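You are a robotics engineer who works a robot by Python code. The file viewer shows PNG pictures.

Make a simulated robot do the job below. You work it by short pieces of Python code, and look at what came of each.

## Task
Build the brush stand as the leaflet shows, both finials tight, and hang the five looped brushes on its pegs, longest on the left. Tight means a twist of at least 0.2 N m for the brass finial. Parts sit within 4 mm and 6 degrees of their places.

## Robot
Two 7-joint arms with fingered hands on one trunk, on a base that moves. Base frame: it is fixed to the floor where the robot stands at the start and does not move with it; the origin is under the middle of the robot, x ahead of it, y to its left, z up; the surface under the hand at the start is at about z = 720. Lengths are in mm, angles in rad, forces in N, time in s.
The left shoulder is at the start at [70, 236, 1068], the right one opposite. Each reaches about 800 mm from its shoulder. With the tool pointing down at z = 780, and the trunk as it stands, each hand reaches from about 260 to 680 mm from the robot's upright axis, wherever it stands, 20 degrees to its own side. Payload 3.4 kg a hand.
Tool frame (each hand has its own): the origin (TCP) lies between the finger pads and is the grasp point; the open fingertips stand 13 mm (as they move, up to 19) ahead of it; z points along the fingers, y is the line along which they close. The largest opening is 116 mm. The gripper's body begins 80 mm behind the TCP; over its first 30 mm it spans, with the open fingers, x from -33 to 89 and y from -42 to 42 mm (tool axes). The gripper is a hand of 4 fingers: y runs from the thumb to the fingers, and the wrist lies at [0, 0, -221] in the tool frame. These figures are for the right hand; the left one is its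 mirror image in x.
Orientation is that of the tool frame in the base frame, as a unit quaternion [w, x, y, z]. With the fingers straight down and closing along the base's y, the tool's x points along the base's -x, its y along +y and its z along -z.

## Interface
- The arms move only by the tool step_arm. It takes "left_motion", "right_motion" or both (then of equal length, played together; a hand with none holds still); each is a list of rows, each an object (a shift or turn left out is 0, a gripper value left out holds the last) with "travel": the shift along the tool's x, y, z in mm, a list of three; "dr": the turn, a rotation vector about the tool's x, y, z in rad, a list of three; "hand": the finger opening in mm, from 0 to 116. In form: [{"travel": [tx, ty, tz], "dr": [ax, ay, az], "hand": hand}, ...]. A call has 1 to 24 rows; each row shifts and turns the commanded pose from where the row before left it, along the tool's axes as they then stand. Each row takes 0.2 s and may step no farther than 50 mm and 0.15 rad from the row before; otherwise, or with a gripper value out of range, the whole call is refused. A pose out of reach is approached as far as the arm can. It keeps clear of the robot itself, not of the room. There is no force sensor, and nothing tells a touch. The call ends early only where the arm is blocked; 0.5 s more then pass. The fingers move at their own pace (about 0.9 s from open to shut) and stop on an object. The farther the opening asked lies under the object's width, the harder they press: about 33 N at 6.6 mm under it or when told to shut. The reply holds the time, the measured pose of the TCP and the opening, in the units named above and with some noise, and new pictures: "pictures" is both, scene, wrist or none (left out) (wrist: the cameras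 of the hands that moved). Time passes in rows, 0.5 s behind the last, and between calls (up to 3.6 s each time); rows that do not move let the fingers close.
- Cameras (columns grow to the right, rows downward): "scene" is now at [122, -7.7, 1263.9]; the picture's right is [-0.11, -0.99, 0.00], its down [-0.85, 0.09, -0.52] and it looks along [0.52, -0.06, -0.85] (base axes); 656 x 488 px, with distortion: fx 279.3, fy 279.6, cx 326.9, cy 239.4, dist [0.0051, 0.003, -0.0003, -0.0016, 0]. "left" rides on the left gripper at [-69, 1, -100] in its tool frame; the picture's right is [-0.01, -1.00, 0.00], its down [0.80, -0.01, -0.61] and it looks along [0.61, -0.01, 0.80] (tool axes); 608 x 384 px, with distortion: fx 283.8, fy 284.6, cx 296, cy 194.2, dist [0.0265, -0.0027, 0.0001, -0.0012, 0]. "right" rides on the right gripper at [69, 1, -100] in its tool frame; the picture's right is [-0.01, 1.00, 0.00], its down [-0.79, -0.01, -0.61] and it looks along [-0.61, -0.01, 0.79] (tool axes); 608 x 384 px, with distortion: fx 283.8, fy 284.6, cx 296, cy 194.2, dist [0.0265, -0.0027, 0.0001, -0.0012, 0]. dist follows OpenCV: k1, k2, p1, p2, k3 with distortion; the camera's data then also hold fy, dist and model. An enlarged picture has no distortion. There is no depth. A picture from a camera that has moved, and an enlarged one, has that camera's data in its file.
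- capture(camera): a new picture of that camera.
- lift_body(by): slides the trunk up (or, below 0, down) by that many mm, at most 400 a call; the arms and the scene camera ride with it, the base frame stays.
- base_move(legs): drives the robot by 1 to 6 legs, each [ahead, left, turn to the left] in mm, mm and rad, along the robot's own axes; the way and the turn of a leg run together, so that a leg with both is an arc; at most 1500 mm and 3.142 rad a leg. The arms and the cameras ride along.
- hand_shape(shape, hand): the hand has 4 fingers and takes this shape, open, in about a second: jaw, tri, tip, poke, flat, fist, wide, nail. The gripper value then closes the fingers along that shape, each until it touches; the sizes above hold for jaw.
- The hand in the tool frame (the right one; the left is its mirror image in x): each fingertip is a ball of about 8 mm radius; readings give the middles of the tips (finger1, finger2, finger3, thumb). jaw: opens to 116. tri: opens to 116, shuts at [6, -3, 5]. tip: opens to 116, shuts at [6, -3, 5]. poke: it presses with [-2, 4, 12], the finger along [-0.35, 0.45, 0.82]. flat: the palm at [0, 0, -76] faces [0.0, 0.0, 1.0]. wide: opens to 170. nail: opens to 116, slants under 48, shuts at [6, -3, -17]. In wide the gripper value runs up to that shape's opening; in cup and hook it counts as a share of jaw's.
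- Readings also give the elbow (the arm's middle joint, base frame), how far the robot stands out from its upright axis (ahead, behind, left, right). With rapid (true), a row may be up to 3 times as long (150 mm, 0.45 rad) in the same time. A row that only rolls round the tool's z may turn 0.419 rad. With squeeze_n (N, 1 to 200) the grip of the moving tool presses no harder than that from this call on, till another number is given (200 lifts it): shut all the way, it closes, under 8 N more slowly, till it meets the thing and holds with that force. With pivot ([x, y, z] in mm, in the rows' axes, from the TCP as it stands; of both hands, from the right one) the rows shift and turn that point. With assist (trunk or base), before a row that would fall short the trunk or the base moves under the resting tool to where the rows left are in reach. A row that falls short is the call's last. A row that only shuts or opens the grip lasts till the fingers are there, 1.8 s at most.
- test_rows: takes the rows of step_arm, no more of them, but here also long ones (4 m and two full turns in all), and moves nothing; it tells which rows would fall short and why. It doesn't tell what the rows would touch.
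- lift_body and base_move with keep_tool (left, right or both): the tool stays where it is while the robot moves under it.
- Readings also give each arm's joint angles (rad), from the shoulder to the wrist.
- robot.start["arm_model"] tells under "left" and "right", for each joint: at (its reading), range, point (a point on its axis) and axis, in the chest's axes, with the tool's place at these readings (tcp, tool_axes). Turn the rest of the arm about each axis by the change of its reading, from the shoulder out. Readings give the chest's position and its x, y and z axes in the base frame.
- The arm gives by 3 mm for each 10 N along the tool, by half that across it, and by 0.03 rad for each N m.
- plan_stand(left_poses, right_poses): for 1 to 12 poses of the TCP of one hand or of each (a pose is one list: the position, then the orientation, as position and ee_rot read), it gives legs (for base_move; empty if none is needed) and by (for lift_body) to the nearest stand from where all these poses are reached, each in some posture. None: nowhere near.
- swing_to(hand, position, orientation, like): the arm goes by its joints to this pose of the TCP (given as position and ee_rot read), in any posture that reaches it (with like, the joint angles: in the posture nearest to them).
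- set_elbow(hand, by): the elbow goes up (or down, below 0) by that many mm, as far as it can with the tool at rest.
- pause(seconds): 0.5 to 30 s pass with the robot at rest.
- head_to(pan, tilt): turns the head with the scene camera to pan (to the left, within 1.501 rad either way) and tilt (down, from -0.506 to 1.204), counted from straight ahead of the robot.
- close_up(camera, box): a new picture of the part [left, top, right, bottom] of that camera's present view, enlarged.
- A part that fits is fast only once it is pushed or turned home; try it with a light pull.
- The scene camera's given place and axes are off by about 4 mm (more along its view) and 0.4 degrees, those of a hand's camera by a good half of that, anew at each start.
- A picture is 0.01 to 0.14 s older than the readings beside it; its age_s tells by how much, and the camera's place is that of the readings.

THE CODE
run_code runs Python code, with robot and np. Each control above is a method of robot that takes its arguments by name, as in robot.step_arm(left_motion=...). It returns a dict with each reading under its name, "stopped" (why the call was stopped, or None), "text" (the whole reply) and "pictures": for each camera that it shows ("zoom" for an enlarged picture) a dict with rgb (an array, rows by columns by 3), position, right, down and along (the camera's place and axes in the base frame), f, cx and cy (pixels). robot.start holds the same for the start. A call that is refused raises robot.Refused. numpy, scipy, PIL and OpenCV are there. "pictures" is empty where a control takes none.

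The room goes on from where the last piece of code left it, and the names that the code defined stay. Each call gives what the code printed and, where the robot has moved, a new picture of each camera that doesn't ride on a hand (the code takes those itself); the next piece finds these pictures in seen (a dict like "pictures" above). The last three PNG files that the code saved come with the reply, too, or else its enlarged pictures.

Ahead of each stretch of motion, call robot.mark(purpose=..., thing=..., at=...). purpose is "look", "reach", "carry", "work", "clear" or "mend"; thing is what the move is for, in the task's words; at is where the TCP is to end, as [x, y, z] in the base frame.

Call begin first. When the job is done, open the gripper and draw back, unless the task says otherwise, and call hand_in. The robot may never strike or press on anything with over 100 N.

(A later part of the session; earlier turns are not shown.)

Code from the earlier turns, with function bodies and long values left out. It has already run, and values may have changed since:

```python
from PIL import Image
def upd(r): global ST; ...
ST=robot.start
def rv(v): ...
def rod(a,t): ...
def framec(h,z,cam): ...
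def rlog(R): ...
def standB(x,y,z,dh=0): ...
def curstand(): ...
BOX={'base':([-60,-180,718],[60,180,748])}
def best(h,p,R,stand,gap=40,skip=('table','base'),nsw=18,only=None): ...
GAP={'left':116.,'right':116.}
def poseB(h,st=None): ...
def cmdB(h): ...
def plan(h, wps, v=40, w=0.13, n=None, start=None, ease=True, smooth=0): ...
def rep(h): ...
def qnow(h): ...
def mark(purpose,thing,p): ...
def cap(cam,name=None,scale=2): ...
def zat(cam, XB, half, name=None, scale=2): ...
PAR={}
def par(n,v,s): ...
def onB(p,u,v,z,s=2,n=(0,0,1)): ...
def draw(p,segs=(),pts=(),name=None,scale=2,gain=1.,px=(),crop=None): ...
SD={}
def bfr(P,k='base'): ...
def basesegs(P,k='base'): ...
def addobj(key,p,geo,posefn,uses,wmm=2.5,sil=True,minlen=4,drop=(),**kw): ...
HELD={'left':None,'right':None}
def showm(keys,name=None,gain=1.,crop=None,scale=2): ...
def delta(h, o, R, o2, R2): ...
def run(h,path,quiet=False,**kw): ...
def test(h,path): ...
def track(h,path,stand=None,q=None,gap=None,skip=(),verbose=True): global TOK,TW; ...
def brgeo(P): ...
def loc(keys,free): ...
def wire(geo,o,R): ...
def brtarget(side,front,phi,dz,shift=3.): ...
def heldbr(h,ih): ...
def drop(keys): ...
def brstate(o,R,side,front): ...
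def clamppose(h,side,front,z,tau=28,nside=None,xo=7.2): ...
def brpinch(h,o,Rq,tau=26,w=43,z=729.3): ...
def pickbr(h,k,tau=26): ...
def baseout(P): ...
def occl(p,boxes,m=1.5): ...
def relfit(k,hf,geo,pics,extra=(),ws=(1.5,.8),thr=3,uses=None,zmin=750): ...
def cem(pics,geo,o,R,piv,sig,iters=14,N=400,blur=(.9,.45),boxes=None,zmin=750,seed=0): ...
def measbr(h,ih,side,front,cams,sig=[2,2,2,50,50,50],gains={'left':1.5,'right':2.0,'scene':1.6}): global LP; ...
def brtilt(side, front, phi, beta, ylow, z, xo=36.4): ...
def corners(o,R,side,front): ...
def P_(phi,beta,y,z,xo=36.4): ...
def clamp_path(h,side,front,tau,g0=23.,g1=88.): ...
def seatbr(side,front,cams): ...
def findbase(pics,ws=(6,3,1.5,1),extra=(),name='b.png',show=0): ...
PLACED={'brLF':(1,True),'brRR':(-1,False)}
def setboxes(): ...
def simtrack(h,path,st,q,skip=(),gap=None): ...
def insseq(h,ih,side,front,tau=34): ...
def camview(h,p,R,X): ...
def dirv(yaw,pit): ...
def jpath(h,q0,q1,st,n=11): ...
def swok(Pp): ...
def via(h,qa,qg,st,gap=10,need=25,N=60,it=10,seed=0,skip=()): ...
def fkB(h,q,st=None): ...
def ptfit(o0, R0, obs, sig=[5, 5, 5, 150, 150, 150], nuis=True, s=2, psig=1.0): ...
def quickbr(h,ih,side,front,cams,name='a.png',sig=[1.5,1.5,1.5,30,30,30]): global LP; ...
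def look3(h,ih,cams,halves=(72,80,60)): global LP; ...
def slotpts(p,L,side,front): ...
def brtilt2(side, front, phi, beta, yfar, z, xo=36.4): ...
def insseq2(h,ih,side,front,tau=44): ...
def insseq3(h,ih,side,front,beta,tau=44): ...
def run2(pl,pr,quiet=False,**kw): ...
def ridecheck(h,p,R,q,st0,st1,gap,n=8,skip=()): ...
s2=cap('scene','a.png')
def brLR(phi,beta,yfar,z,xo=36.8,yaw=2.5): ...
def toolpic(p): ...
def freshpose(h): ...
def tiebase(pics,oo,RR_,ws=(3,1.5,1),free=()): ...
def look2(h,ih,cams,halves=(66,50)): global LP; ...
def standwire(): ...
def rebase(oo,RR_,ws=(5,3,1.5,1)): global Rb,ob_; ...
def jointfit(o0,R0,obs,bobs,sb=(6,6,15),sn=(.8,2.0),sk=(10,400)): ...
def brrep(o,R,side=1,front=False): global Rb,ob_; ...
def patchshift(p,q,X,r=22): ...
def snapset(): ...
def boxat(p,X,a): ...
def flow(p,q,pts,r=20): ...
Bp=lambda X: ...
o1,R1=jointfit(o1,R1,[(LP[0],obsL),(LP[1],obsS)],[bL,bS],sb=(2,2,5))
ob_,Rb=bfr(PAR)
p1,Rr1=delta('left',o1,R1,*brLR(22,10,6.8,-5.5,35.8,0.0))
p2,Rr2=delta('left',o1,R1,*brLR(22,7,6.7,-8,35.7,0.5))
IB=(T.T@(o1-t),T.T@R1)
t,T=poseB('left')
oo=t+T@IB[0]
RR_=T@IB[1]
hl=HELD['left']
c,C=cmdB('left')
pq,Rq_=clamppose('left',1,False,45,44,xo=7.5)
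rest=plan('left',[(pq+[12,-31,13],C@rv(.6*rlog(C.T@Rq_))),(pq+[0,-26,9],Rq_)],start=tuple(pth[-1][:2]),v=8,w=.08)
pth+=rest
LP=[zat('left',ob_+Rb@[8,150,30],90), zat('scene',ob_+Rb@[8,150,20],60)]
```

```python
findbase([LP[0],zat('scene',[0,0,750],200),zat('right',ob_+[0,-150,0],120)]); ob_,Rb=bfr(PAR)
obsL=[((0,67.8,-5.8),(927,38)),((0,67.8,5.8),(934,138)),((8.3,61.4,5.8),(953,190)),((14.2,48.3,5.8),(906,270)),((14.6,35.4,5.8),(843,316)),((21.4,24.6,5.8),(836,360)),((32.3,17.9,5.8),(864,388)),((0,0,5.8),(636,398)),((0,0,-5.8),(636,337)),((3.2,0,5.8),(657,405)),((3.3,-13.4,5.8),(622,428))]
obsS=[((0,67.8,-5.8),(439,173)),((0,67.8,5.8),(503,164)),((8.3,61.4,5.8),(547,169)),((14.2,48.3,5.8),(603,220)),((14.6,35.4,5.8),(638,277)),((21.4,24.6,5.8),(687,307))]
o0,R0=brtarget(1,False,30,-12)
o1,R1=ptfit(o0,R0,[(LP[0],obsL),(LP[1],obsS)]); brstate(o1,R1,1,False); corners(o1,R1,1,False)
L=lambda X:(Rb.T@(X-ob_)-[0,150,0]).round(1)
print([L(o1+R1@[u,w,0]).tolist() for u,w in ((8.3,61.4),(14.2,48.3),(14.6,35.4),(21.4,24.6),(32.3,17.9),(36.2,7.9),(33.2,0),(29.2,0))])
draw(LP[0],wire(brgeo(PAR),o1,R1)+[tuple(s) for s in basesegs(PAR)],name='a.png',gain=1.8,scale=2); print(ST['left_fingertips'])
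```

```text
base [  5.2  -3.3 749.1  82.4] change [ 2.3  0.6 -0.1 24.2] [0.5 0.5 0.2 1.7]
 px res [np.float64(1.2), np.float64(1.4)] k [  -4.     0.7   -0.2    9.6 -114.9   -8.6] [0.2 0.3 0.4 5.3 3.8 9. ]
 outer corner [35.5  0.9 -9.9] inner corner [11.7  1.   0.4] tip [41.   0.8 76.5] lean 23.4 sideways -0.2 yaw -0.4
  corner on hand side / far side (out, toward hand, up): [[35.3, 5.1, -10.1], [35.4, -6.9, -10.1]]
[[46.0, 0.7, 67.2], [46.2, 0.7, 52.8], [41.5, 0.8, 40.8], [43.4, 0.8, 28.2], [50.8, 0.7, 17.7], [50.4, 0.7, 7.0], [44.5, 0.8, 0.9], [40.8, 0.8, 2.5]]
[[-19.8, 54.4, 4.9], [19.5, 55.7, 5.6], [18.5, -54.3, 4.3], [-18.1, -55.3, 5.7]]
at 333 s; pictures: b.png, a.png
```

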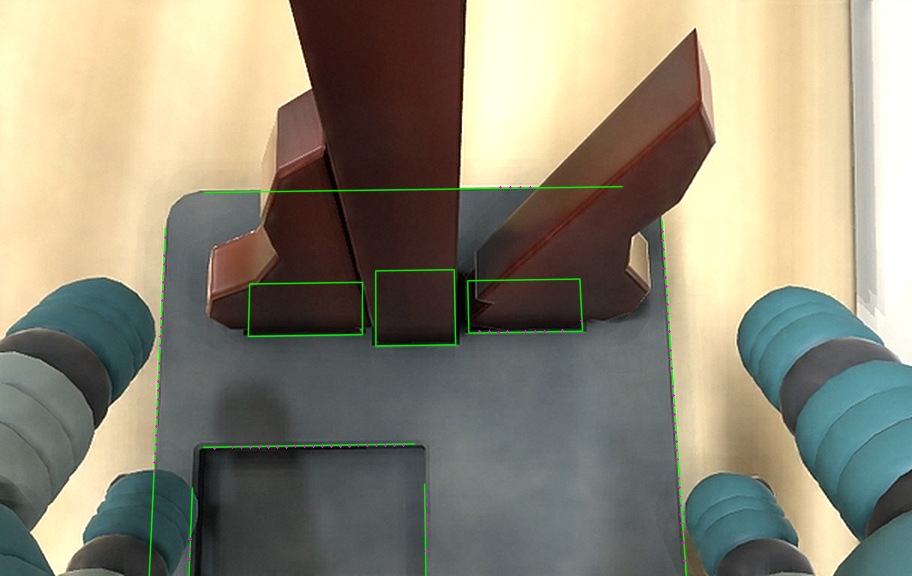

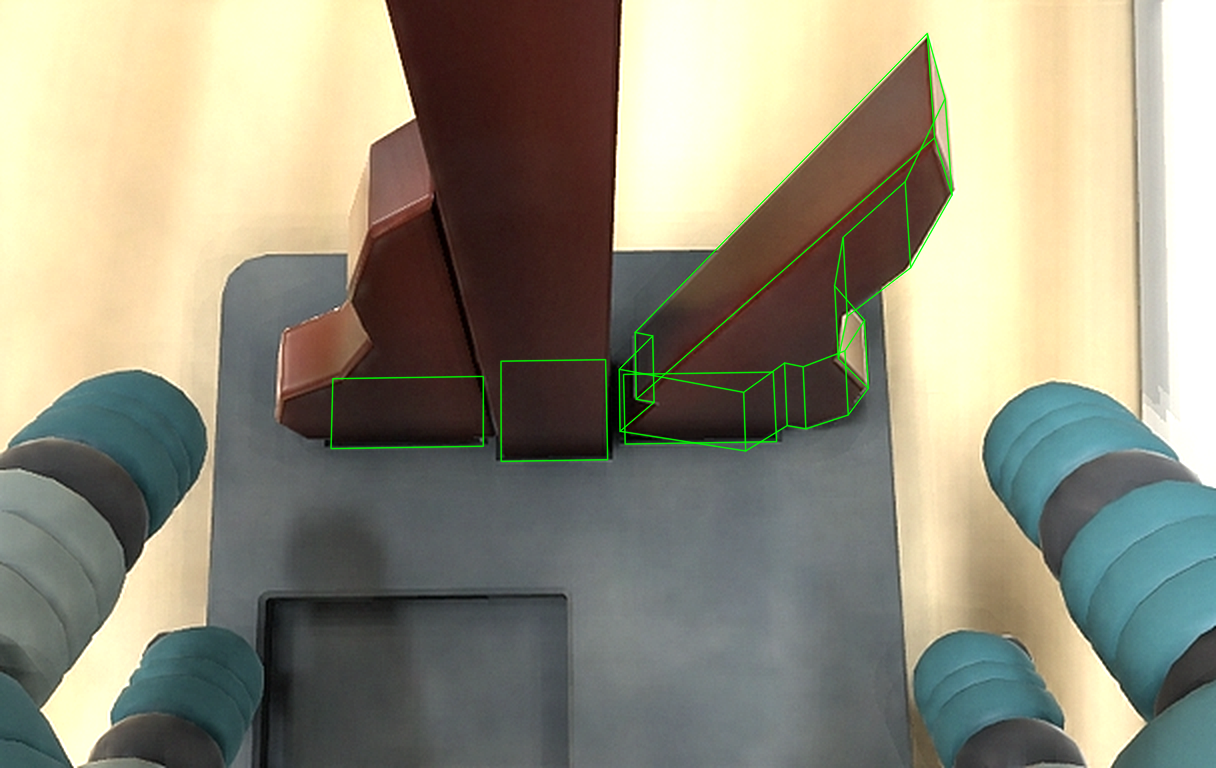

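```python
pq,Rq_=clamppose('left',1,False,46,44,xo=9.5)
pth=plan('left',[(pq+Rb@[0,-10,3],Rq_,92.),(pq,Rq_,84.)],v=8,w=.08)
for g,z in ((76,46),(70,46),(66,46),(62,45.5),(58,45),(54,44.5),(50,44),(46,43.5),(42,43),(38,43)):
    p,_=clamppose('left',1,False,z,44,xo=float(np.clip(g/2-23.7+.5,0,9.5))); pth.append([p,Rq_,float(g)])
pth+=[list(pth[-1])]*3
track('left',pth,skip=('brLF','brLFt'))
assert TOK and TW>=0
mark('work','squeeze left rear bracket upright into its slot',pth[-1][0])
run('left',pth,squeeze_n=9); print(ST['left_fingertips'])
LP=[zat('left',ob_+Rb@[4,150,25],70), zat('scene',ob_+Rb@[8,150,20],60)]
for p,n,g in zip(LP,'ab',(2.0,2.4)): draw(p,name=n+'.png',gain=g,scale=2)
```

```text
track 18 rows; ik fails [] end q [1.6, 0.74, -2.18, 1.49, 1.12, -1.61, -2.19] {'wall': (41, 'hand', 2), 'leaf': (20, 'fore', 12), 'table': (39, 'hand', 12), 'base': (8, 'hand', 12), 'postL': (9, 'hand', 14), 'postR': (48, 'fore', 0)}
left t 338.4 at [ -3.2 127.1 782.8] err [ 2.4 -1.4  0.9] rot err mrad [ 1.8  4.4 -3.9] gap 39.2 q [1.6, 0.75, -2.18, 1.5, 1.11, -1.62, -2.19] elb [-204.  116. 1102.] chest z 1113.0
[[-18.8, 30.1, 5.1], [19.0, 27.5, 3.7], [18.4, -27.3, 5.3], [-18.4, -29.1, 5.0]]
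at 338 s; pictures: scene, a.png, b.png
```

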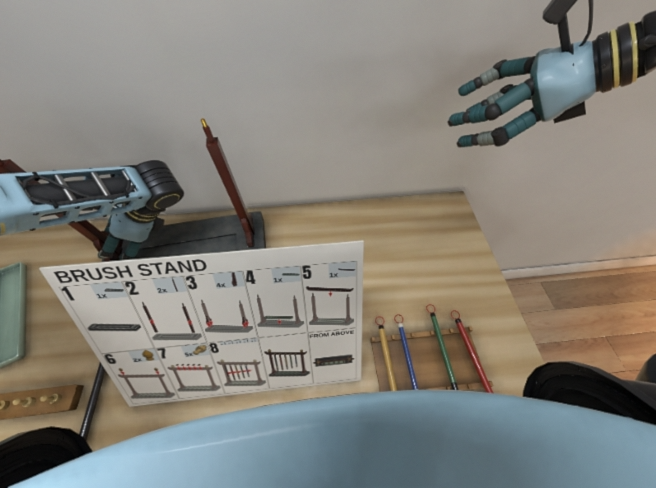

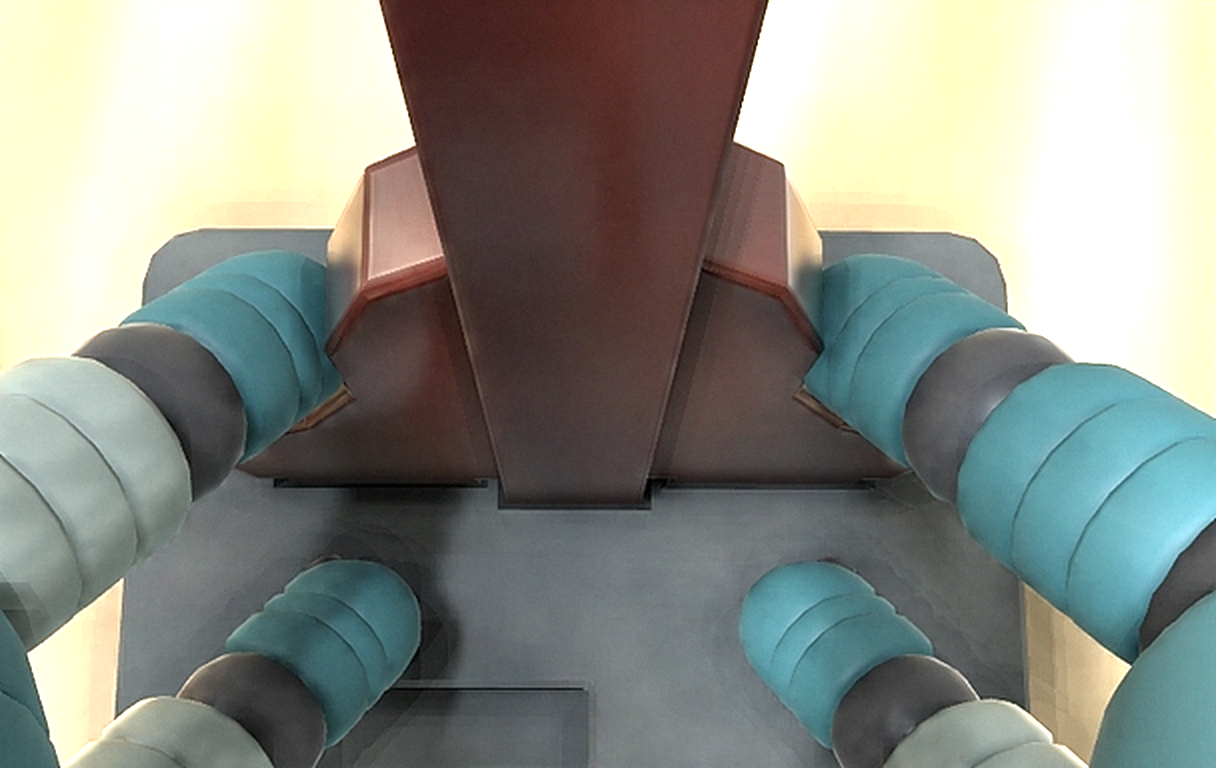

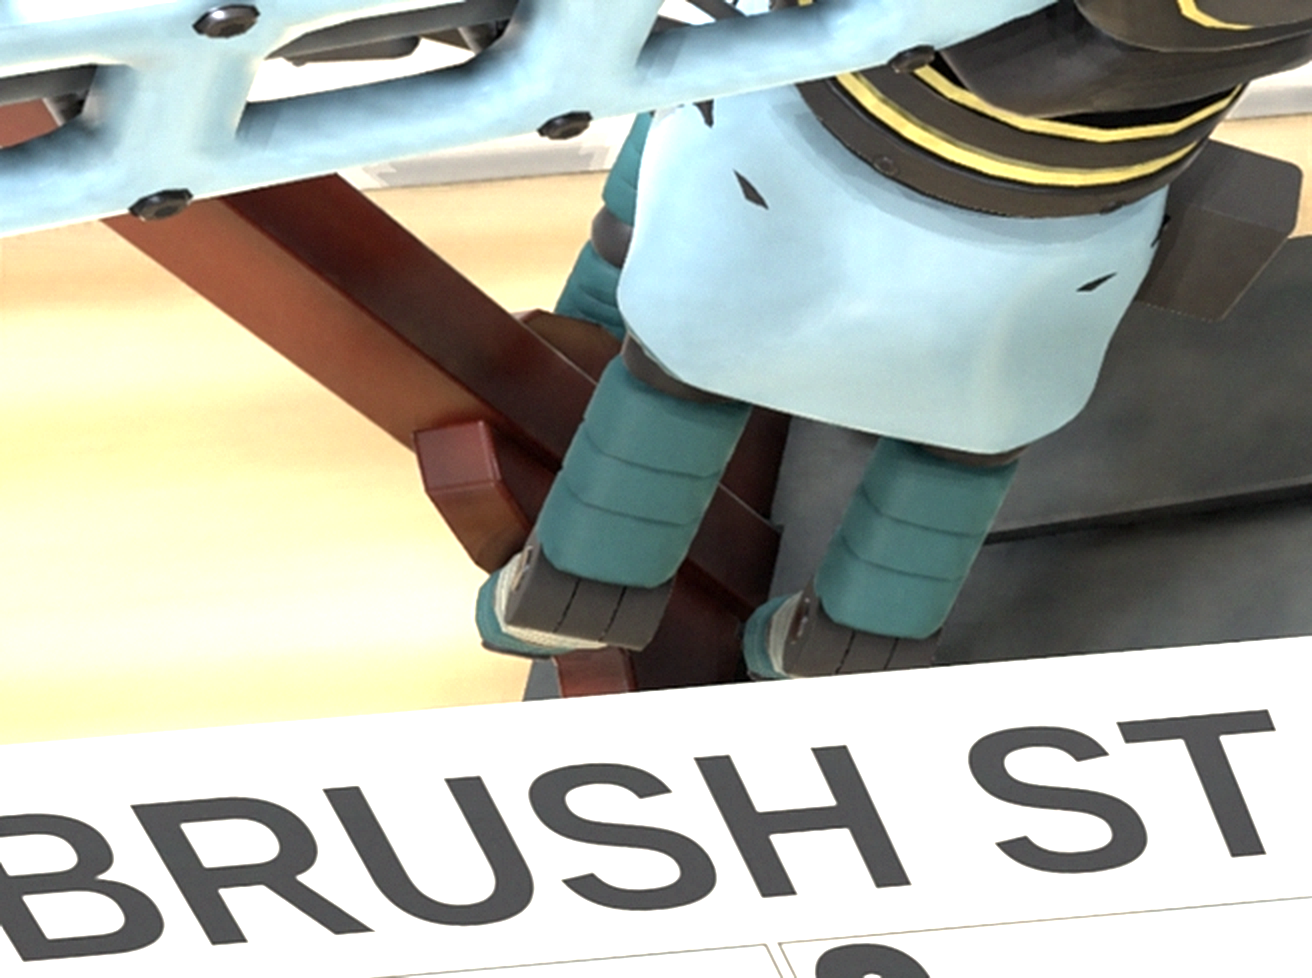

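```python
findbase([zat('left',ob_+Rb@[0,130,0],120),zat('scene',[0,0,750],200),zat('right',ob_+[0,-150,0],120)]); ob_,Rb=bfr(PAR)
o1,R1=seatbr(1,False,['left']); PLACED['brLR']=(1,False); setboxes()
print({k:[x.round(0).tolist() for x in v] for k,v in BOX.items()})
```

```text
base [  5.   -3.1 749.1  81. ] change [-0.2  0.2  0.  -1.4] [0.5 0.5 0.2 1.8]
 outer corner [ 38.2  -0.2 -12.8] inner corner [ 12.3  -0.4 -12.7] tip [ 9.2  0.3 68.8] lean 0.1 sideways 0.6 yaw 0.5
 shoulder height 0.73
{'base': [[-69.0, -187.0, 718.0], [79.0, 181.0, 749.0]], 'postL': [[-17.0, 137.0, 749.0], [3.0, 156.0, 1054.0]], 'postR': [[7.0, -162.0, 749.0], [27.0, -143.0, 1054.0]], 'brLF': [[-52.0, 137.0, 749.0], [-16.0, 152.0, 774.0]], 'brLFt': [[-34.0, 138.0, 774.0], [-16.0, 152.0, 817.0]], 'brRR': [[26.0, -158.0, 749.0], [62.0, -143.0, 774.0]], 'brRRt': [[26.0, -158.0, 774.0], [44.0, -145.0, 817.0]], 'brRF': [[-28.0, -162.0, 749.0], [9.0, -147.0, 774.0]], 'brRFt': [[-9.0, -161.0, 774.0], [9.0, -147.0, 817.0]], 'brLR': [[1.0, 141.0, 749.0], [38.0, 156.0, 774.0]], 'brLRt': [[1.0, 141.0, 774.0], [19.0, 154.0, 817.0]]}
at 338 s; pictures: b.png, a.png
```

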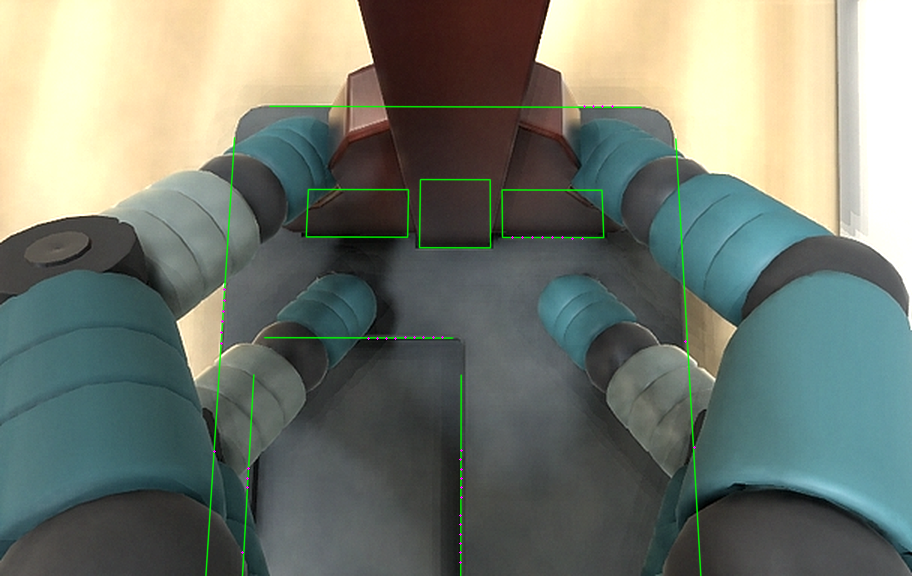

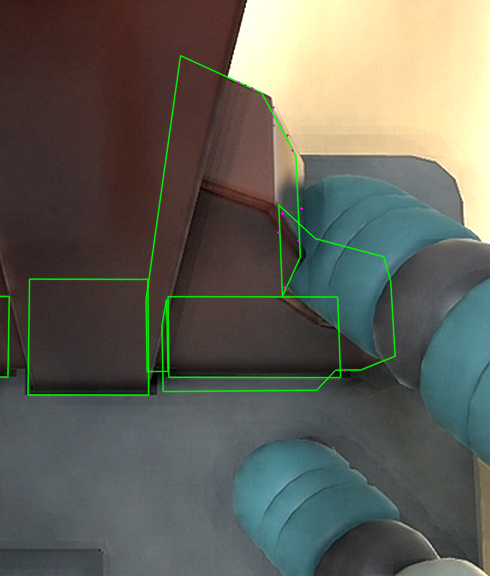

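```python
c,C=cmdB('left'); mark('work','press left rear bracket home',c+[1,0,-5])
run('left',[[c+[1,0,-2],C,38.],[c+[1,0,-4],C,38.],[c+[1,0,-5],C,38.],[c+[1,0,-5],C,38.]])
c=cmdB('left')[0]; mark('clear','left rear bracket',c+[0,-2,8])
run('left',[[c+[0,0,3],C,50.],[c+[0,0,5],C,62.],[c+[0,-2,8],C,62.]])
mark('look','green tray',cmdB('left')[0])
upd(robot.head_to(pan=0.8,tilt=0.85)); 
p=cap('scene','a.png',2); TP=[zat('scene',[-137,365,728],150,'b.png',2)]
draw(zat('left',ob_+Rb@[0,150,25],70),name='c.png',gain=1.8,scale=1.5)
```

```text
left t 339.8 at [ -4.2 128.2 779. ] err [ 0.5 -0.2  2.1] rot err mrad [ 9.3  1.8 -1.9] gap 39.5 q [1.58, 0.74, -2.18, 1.49, 1.11, -1.62, -2.18] elb [-204.  113. 1098.] chest z 1112.2
left t 341.0 at [ -3.3 126.3 782.7] err [ 1.3 -0.2 -2.2] rot err mrad [ 3.6  3.6 -5.7] gap 60.2 q [1.6, 0.75, -2.17, 1.5, 1.12, -1.63, -2.19] elb [-203.  117. 1101.] chest z 1112.7
at 343 s; pictures: scene, a.png, b.png, c.png
```

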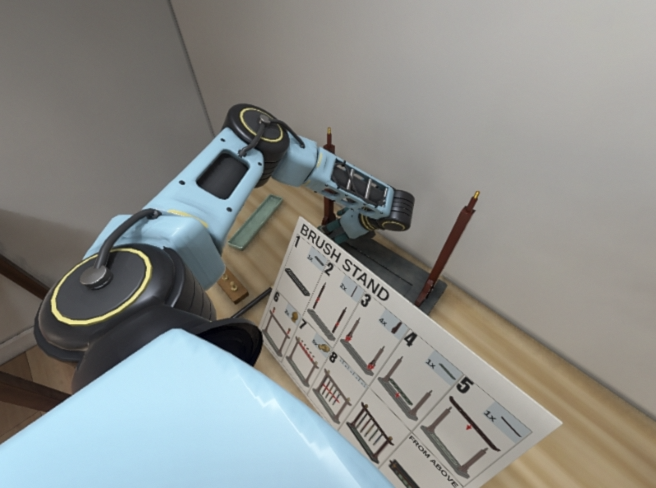

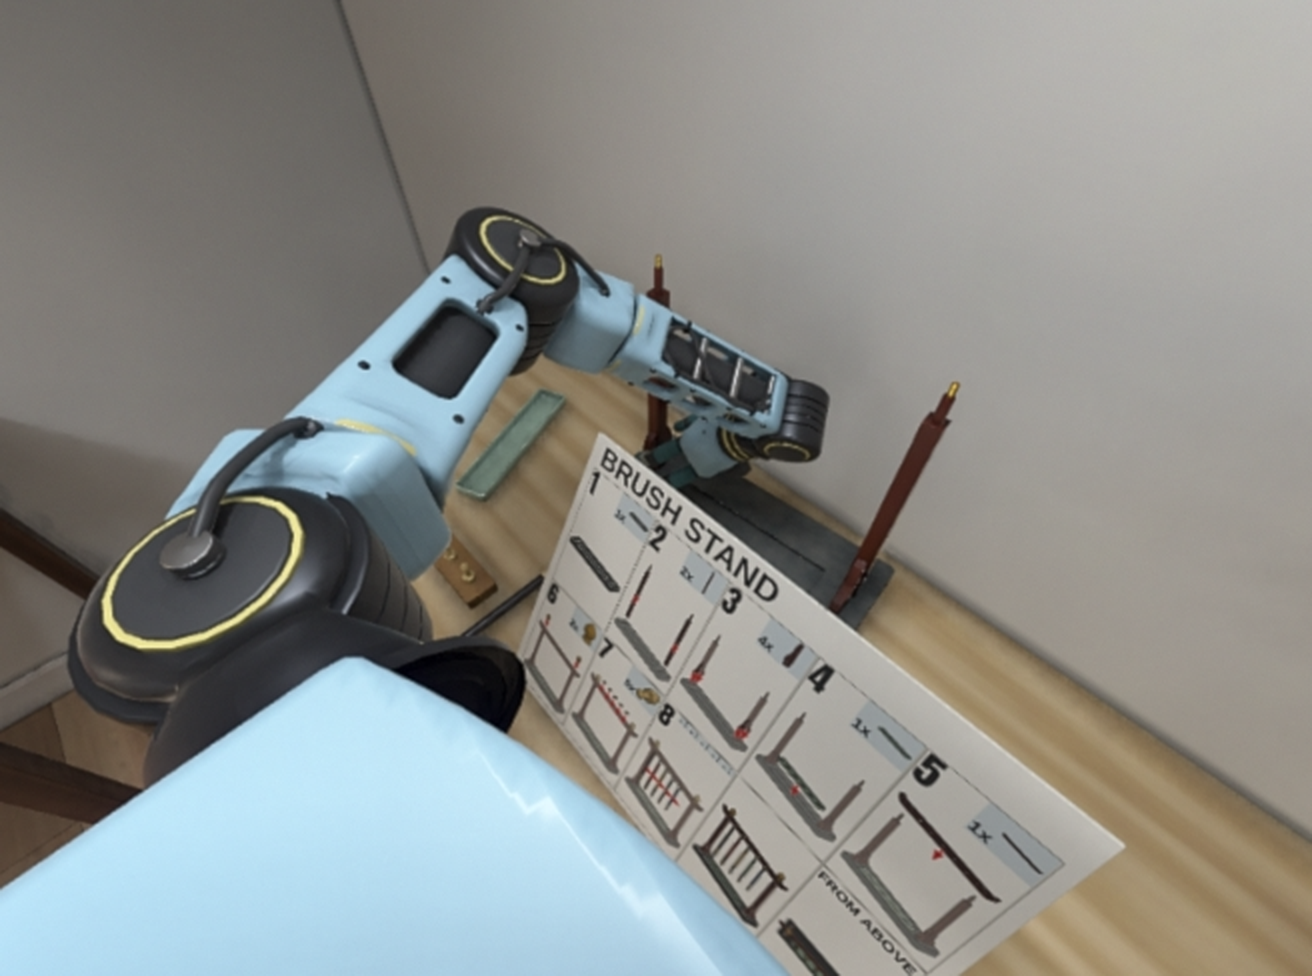

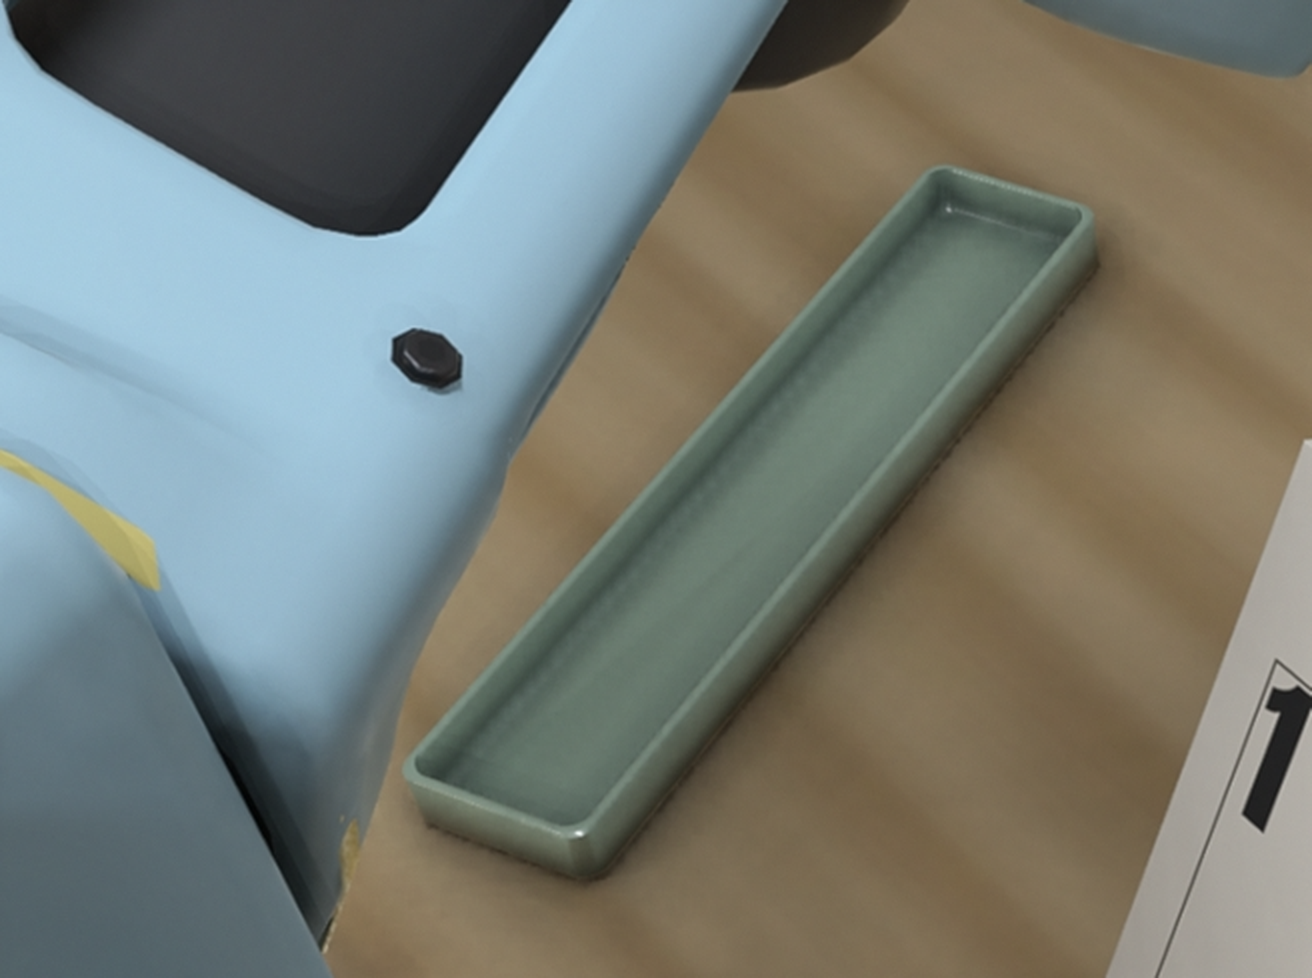

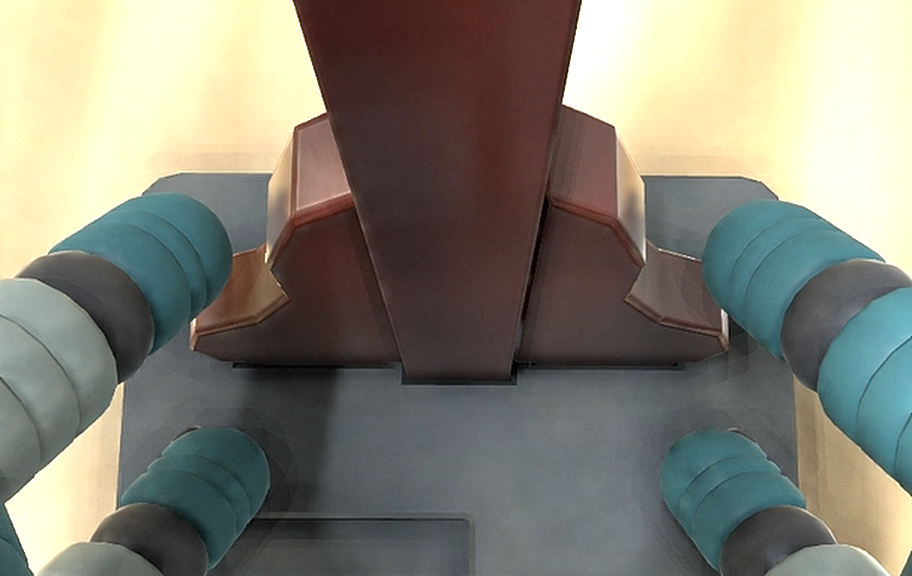

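```python
p=TP[0]
for u in ((935,162),(1095,207),(588,842),(401,775)): print(onB(p,*u,735).round(1))
for u in ((597,885),(425,825),(1101,265)): print(onB(p,*u,719).round(1))
```

```text
[-18.1 410.4 735. ]
[  0.7 367.1 735. ]
[-210.3  276.8  735. ]
[-229.4  322.1  735. ]
[-211.   278.6  719. ]
[-229.2  320.3  719. ]
[ -2.1 364.  719. ]
at 343 s; pictures: none, as the robot has not moved
```

```python
par('tray',[-114.3,344.1,400],[5,5,50]); par('trd',[229.4,48.3,16],[2,1.5,2])
def traypose(P): t=P['tray']; return np.array([t[0],t[1],719.]),rod(np.array([0,0,1.]),t[2]/1000)
def traygeo(P):
    L,W,H=P['trd']; a,b=L/2,W/2; E=[]
    for (p0,p1,n) in (([-a+6,-b],[a-6,-b],[0,-1,0]),([a,-b+6],[a,b-6],[1,0,0]),([a-6,b],[-a+6,b],[0,1,0]),([-a,b-6],[-a,-b+6],[-1,0,0])):
        n=np.array(n,float); E.append((np.r_[p0,H],np.r_[p1,H],n,np.array([0,0,1.]))); E.append((np.r_[p0,0.3],np.r_[p1,0.3],n,np.array([0,0,-1.])))
    return E
for w in (3,2,1.2):
    addobj('t0',TP[0],traygeo,traypose,['tray','trd'],w,thr=2); loc(['t0'],['tray','trd'])
print(PAR['tray'],SD['tray'],PAR['trd'],SD['trd']); showm(['t0'],'a.png'); drop(['t0'])
print(type(s2), [k for k in s2][:20] if isinstance(s2,dict) else None)
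o,R=traypose(PAR); draw(s2,wire(traygeo(PAR),o,R),name='b.png',scale=2)
```

```text
[-114.7  342.8  390.5] [0.4 0.6 2.7] [230.5  47.9  16.4] [1.2 0.9 1.2]
<class 'dict'> ['position', 'right', 'down', 'along', 'f', 'cx', 'cy', 'fy', 'dist', 'model', 'age_s', 'rgb', 'cam', 'stand', 't']
at 343 s; pictures: a.png, b.png
```

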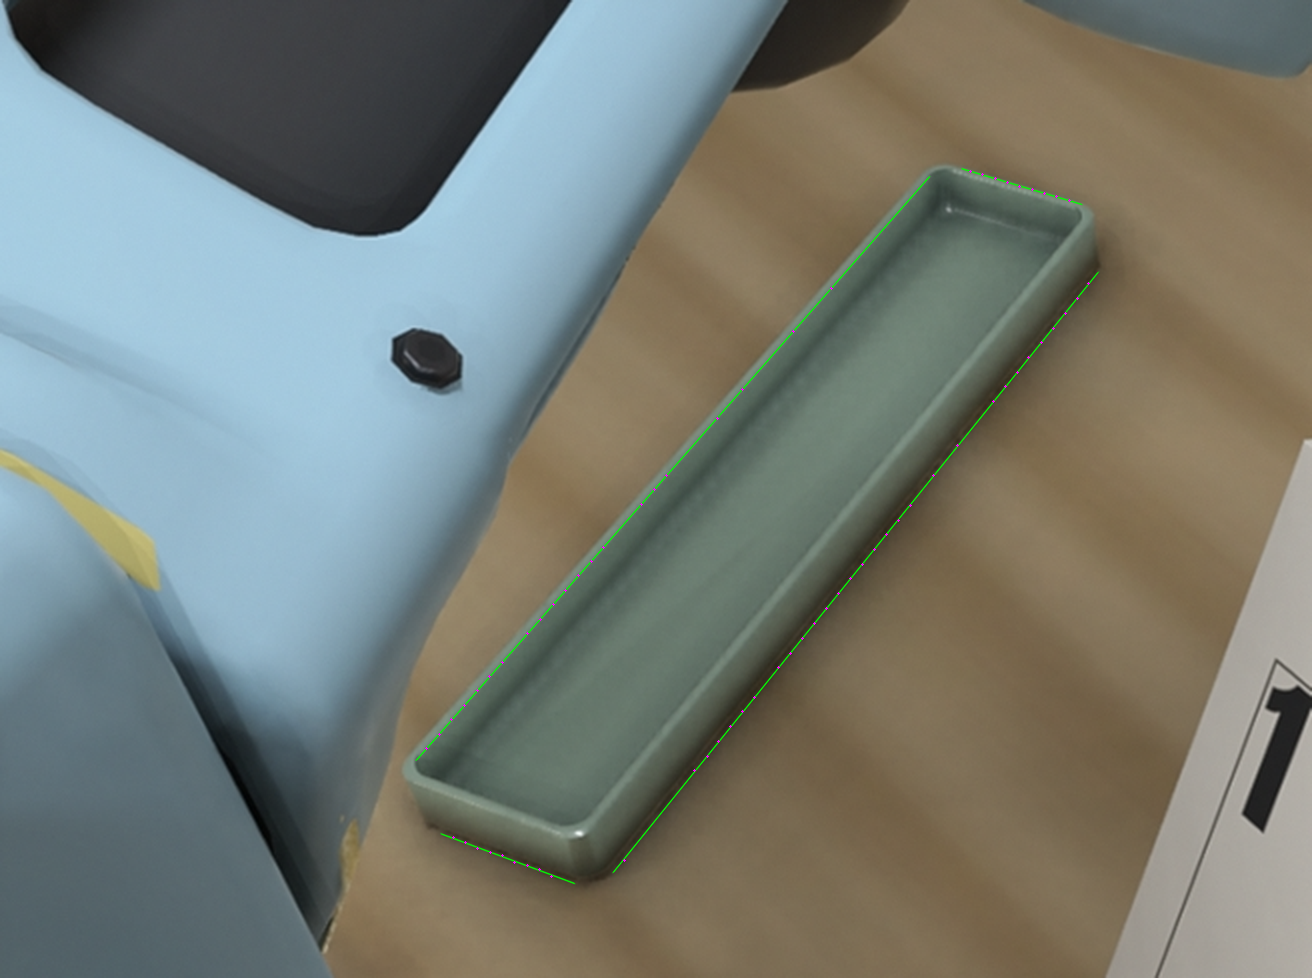

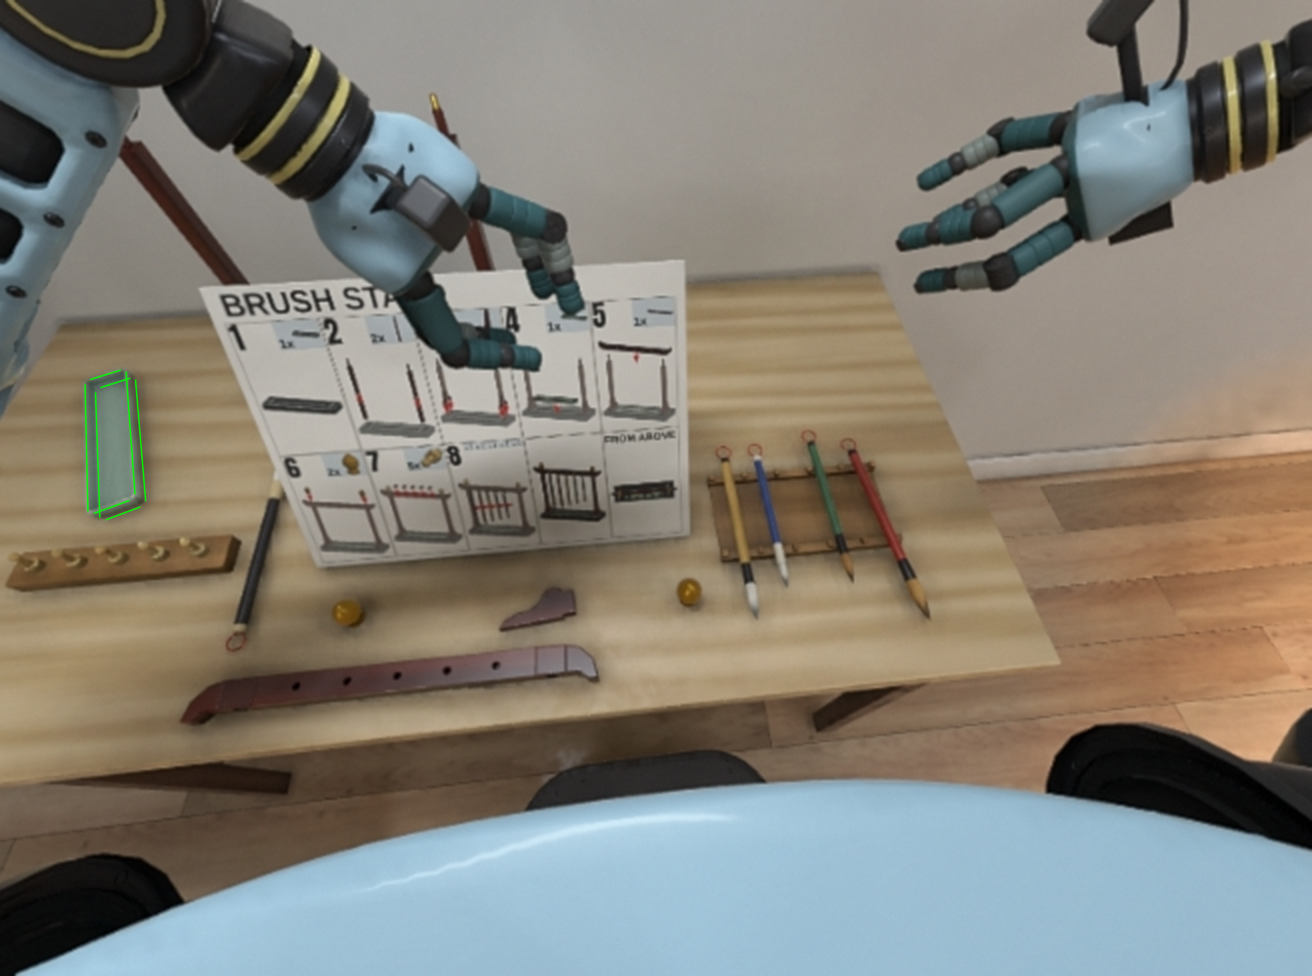

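```python
PAR['tray']=np.array([-114.6,343.6,393.]); PAR['trd']=np.array([229.5,48.8,16.])
print(curstand()[0], qnow('left').round(2), poseB('right')[0])
DOWN=np.array([0,0,-1.])
def vert(h,camdeg): a=np.radians(camdeg); return framec(h,DOWN,[np.cos(a),np.sin(a),0])
c,C=cmdB('left'); ob_,Rb=bfr(PAR); rc=ob_+Rb@[-24.65,0,0]
for stx,sty,stz in ((-486,-290,1110),(-486,-290,1060),(-486,-150,1110),(-486,-57,1110)):
    st=standB(stx,sty,stz); print('stand',stx,sty,stz)
    for cam in (22.5,202.5):
        print(' pick cam',cam); 
        b=best('left',np.array([-114.6,343.6,735.5]),vert('left',cam),st,65); print('   ',b[0],None if b[1] is None else b[1].round(2))
    for cam in (94.6,-85.4):
        b=best('left',np.r_[rc[:2],763],vert('left',cam),st,50); print(' place cam',cam,b[0],None if b[1] is None else (b[1].round(2),{k:v for k,v in b[2].items() if v[0]<50}))
```

```text
[-485.9 -291.2 1112.7] [ 1.6  0.8 -2.2  1.5  1.1 -1.6 -2.2] [ -19.6 -540.  1058.9]
stand -486 -290 1110
 pick cam 22.5
    137 [ 0.1  1.1  0.   1.1 -2.   1.5 -1.6]
 pick cam 202.5
    145 [ 0.1  1.1  0.   1.1 -2.   1.5  1.5]
 place cam 94.6 48 (array([-1.1,  2.5,  0.4,  1.7, -1.1,  0.8,  0.7]), {'postL': (48, 'hand')})
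 place cam -85.4 46 (array([-1.1,  2.5,  0.4,  1.7, -1.1,  0.8, -2.4]), {'postR': (46, 'hand')})
stand -486 -290 1060
 pick cam 22.5
    137 [ 0.1  1.2  0.1  1.2 -2.   1.6 -1.6]
 pick cam 202.5
    145 [ 0.1  1.2  0.1  1.2 -2.   1.6  1.6]
 place cam 94.6 48 (array([-0.9,  2.5,  0.4,  1.8, -1.1,  0.8,  0.7]), {'postL': (48, 'hand')})
 place cam -85.4 46 (array([-0.9,  2.5,  0.4,  1.8, -1.1,  0.8, -2.5]), {'postR': (46, 'hand')})
stand -486 -150 1110
 pick cam 22.5
    137 [-0.2  1.2  0.1  1.7 -2.   1.5 -1.1]
 pick cam 202.5
    145 [-0.2  1.2  0.1  1.7 -2.   1.5  2. ]
 place cam 94.6 41 (array([ 1.8,  0.5, -2.3,  1.7, -1.4,  1. ,  1.1]), {'postL': (41, 'fore')})
 place cam -85.4 41 (array([ 1.8,  0.5, -2.3,  1.7, -1.4,  1. , -2. ]), {'postL': (41, 'fore'), 'postR': (46, 'hand')})
stand -486 -57 1110
 pick cam 22.5
    137 [-0.1  1.3 -0.2  1.9 -2.   1.4 -0.8]
 pick cam 202.5
    145 [-0.1  1.3 -0.2  1.9 -2.   1.4  2.4]
 place cam 94.6 42 (array([ 1.9,  0.1, -2.5,  1.5, -1. ,  0.8,  1.1]), {'postL': (42, 'fore')})
 place cam -85.4 42 (array([ 1.9,  0.1, -2.5,  1.5, -1. ,  0.8, -2. ]), {'postL': (42, 'fore'), 'postR': (46, 'hand')})
at 343 s; pictures: none, as the robot has not moved
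```

```python
tyaw=np.degrees(PAR['tray'][2]/1000); Rpick=vert('left',tyaw+180); Rpl=vert('left',90+np.degrees(PAR['base'][3]/1000))
tc=np.r_[PAR['tray'][:2],735.5]
c,C=cmdB('left')
def slerp(A,B,f): return A@rv(f*rlog(A.T@B))
V0=vert('left',100)
wps=[(c+[0,-22,14],C,62.),(np.array([-30,70,850.]),slerp(C,V0,.45),45.),(np.array([-72,75,905.]),slerp(C,V0,.9),45.),(np.array([-95,165,900.]),vert('left',130),60.),(np.array([-112,290,850.]),vert('left',185),72.),(tc+[0,0,75],Rpick,72.)]
pth=plan('left',wps,v=35,w=.13,smooth=2); q=track('left',pth)
dn=plan('left',[(tc,Rpick,66.)],start=tuple(pth[-1][:2]),v=20); q=track('left',dn,q=q)
trh=np.array([np.r_[Rpick.T@(rv([0,0,PAR['tray'][2]/1000])@[x,y,-8]),12] for x in np.linspace(-104,104,9) for y in (-13,13)])
HELD['left']=trh
wps=[(tc+[0,0,70],Rpick,40.),(np.array([-112,310,860.]),vert('left',165),40.),(np.array([-90,235,900.]),vert('left',110),40.),(np.array([-80,130,910.]),vert('left',95),40.),(np.array([-72,10,900.]),Rpl,40.),(np.r_[rc[:2]+[-15,0],850],Rpl,40.),(np.r_[rc[:2],800],Rpl,40.),(np.r_[rc[:2],764],Rpl,40.)]
bk=plan('left',wps,start=(tc,Rpick),v=35,w=.13,smooth=2); q=track('left',bk,q=q,gap=50); HELD['left']=None
print(simtrack('left',pth+dn+bk,curstand(),qnow('left'))[:2])
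```

```text
track 22 rows; ik fails [] end q [1.76, 1.53, -2.04, 1.2, 1.68, -1.31, -1.52] {'leaf': (27, 'fore', 0), 'table': (54, 'hand', 0), 'base': (23, 'hand', 0), 'postL': (13, 'hand', 9), 'postR': (54, 'fore', 0), 'brLF': (27, 'hand', 0), 'brLFt': (11, 'hand', 0), 'brLR': (27, 'hand', 0), 'brLRt': (7, 'hand', 0)}
  track 5 rows; ik fails [] end q [1.57, 1.4, -2.15, 1.07, 1.88, -1.06, -1.59] {'table': (4, 'hand', 4)}
  track 27 rows; ik fails [] end q [1.61, 0.98, -2.02, 1.71, 1.54, -1.16, -2.33] {'leaf': (24, 'fore', 26), 'table': (20, 'held', 0), 'base': (-5, 'held', 26), 'postL': (4, 'held', 13), 'postR': (24, 'held', 25), 'brLF': (25, 'held', 25), 'brLFt': (26, 'held', 24), 'brRR': (31, 'held', 26), 'brRRt': (33, 'held', 25), 'brRF': (26, 'held', 25), 'brRFt': (28, 'held', 24), 'brLR': (33, 'held', 26), 'brLRt': (33, 'held', 25)}
(True, np.float64(0.28))
at 343 s; pictures: none, as the robot has not moved
```

```python
wps=[(c+[0,-22,14],C,62.),(np.array([-35,62,850.]),slerp(C,V0,.45),45.),(np.array([-80,65,905.]),slerp(C,V0,.9),40.),(np.array([-108,150,905.]),vert('left',120),40.),(np.array([-116,285,850.]),vert('left',180),72.),(tc+[0,0,70],Rpick,80.)]
pth=plan('left',wps,v=35,w=.13,smooth=2); q=track('left',pth); assert TOK and TW>=6 and test('left',pth)
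mark('reach','green tray',tc)
run('left',pth,squeeze_n=12)
upd(robot.hand_shape(shape='jaw',hand='left')); GAP['left']=116.; rep('left')
TP=[cap('left'),zat('scene',tc,150)]
o,R=traypose(PAR); draw(TP[0],wire(traygeo(PAR),o,R),name='a.png',scale=2); draw(TP[1],wire(traygeo(PAR),o,R),name='b.png',scale=1.5)
```

```text
track 22 rows; ik fails [] end q [1.76, 1.52, -2.06, 1.2, 1.69, -1.29, -1.53] {'leaf': (26, 'fore', 0), 'table': (54, 'hand', 0), 'base': (23, 'hand', 0), 'postL': (20, 'hand', 0), 'postR': (52, 'fore', 1), 'brLF': (28, 'hand', 0), 'brLFt': (12, 'hand', 0), 'brLR': (27, 'hand', 0), 'brLRt': (7, 'hand', 0)}
every row is in reach
left t 348.2 at [-112.3  343.8  803.6] err [ 2.3  0.2 -1.9] rot err mrad [3.4 4.5 2.1] gap 78.9 q [1.62, 1.53, -1.92, 1.21, 1.67, -1.3, -1.51] elb [-378.  220. 1106.] chest z 1111.6
left t 349.1 at [-112.3  343.8  803.6] err [ 2.3  0.2 -1.9] rot err mrad [3.2 6.5 2.1] gap 114.1 q [1.62, 1.53, -1.92, 1.21, 1.67, -1.3, -1.51] elb [-378.  220. 1106.] chest z 1111.6
at 349 s; pictures: scene, a.png, b.png
```

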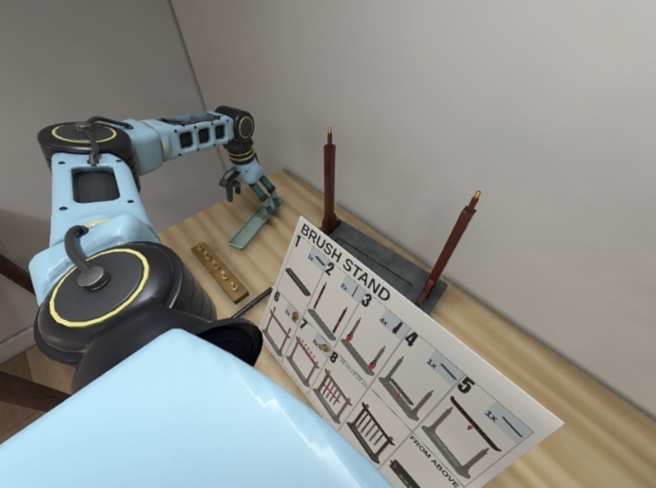

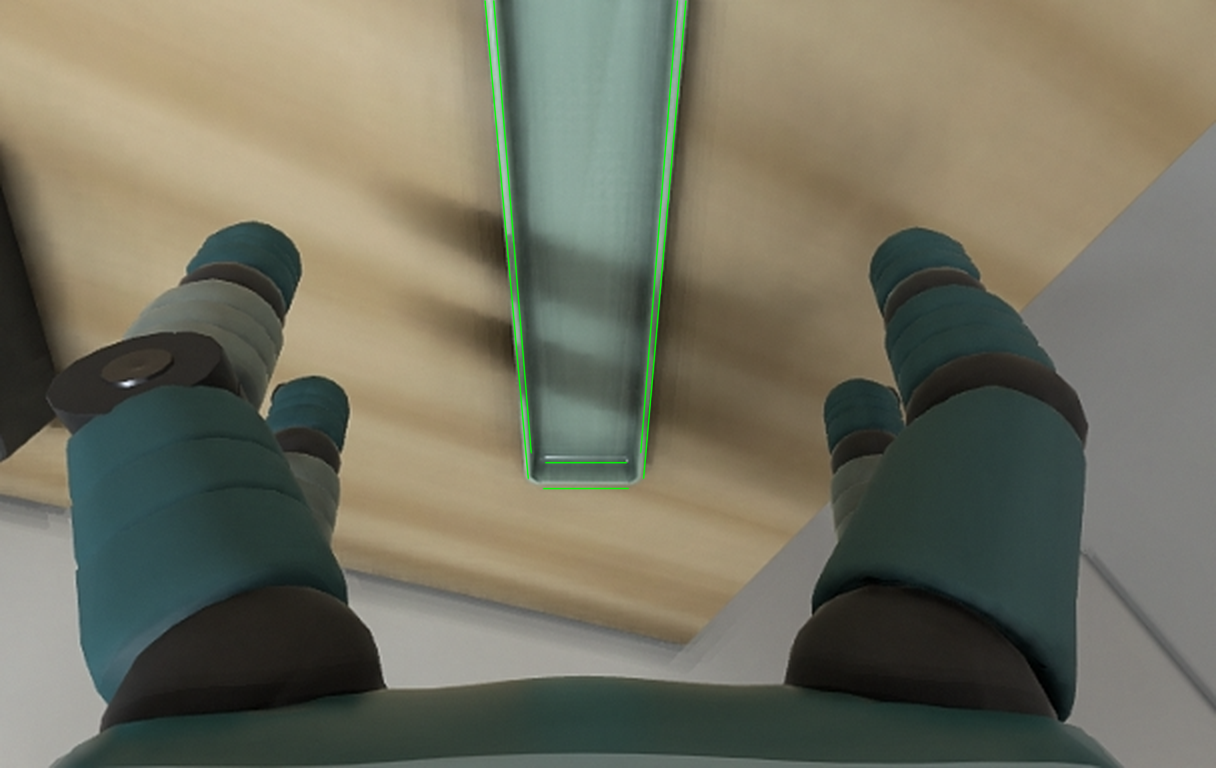

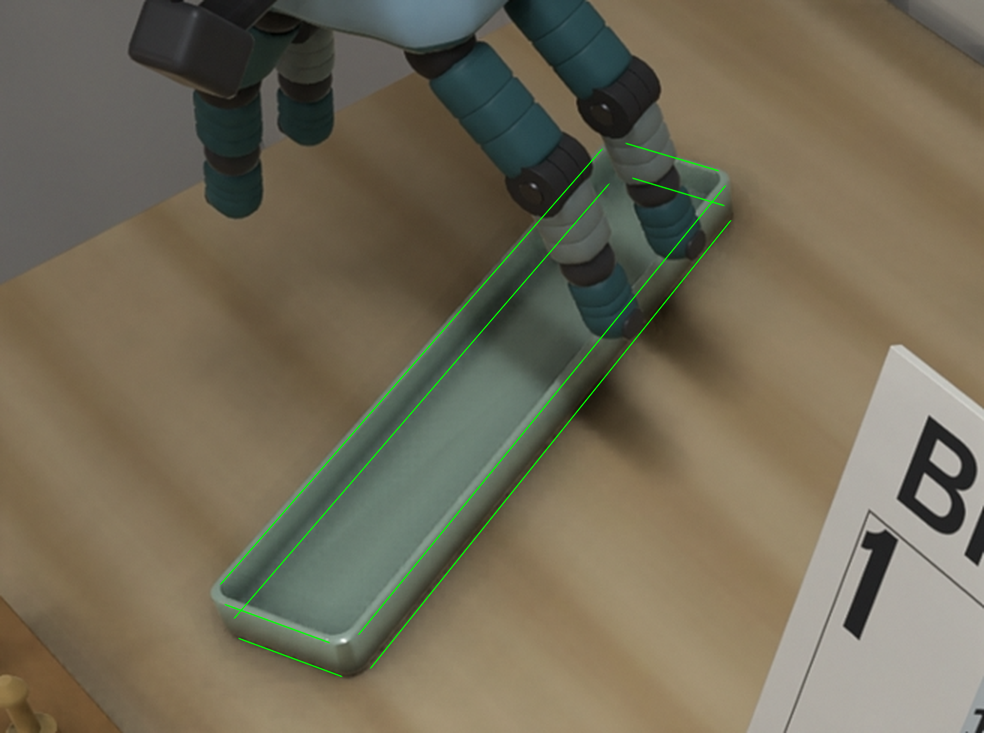

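```python
tc2=tc+rv([0,0,PAR['tray'][2]/1000])@[-1.5,.5,0]
pth=plan('left',[(tc2+[-1,0,25],Rpick,66.),(tc2+[-1,0,8],Rpick,64.),(tc2+[-1,0,-.5],Rpick,64.)],v=14); pth+=[list(pth[-1])]
for r_,g in zip(pth,[96,76]+[64]*20): r_[2]=float(g)
run('left',pth); print(ST['left_fingertips'])
TP=[zat('left',tc,90),zat('scene',tc,100)]
draw(TP[0],name='a.png',scale=1.5); draw(TP[1],name='b.png',scale=1.5)
```

```text
left t 351.0 at [-116.8  342.8  733.7] err [ 0.4 -0.7 -1.3] rot err mrad [3.2 6.5 2.1] gap 63.4 q [1.44, 1.44, -1.98, 1.12, 1.8, -1.08, -1.56] elb [-358.  214. 1093.] chest z 1111.6
[[-18.8, 40.1, 4.9], [18.8, 39.9, 5.9], [19.4, -39.7, 4.4], [-17.9, -39.5, 4.7]]
at 351 s; pictures: scene, a.png, b.png
```

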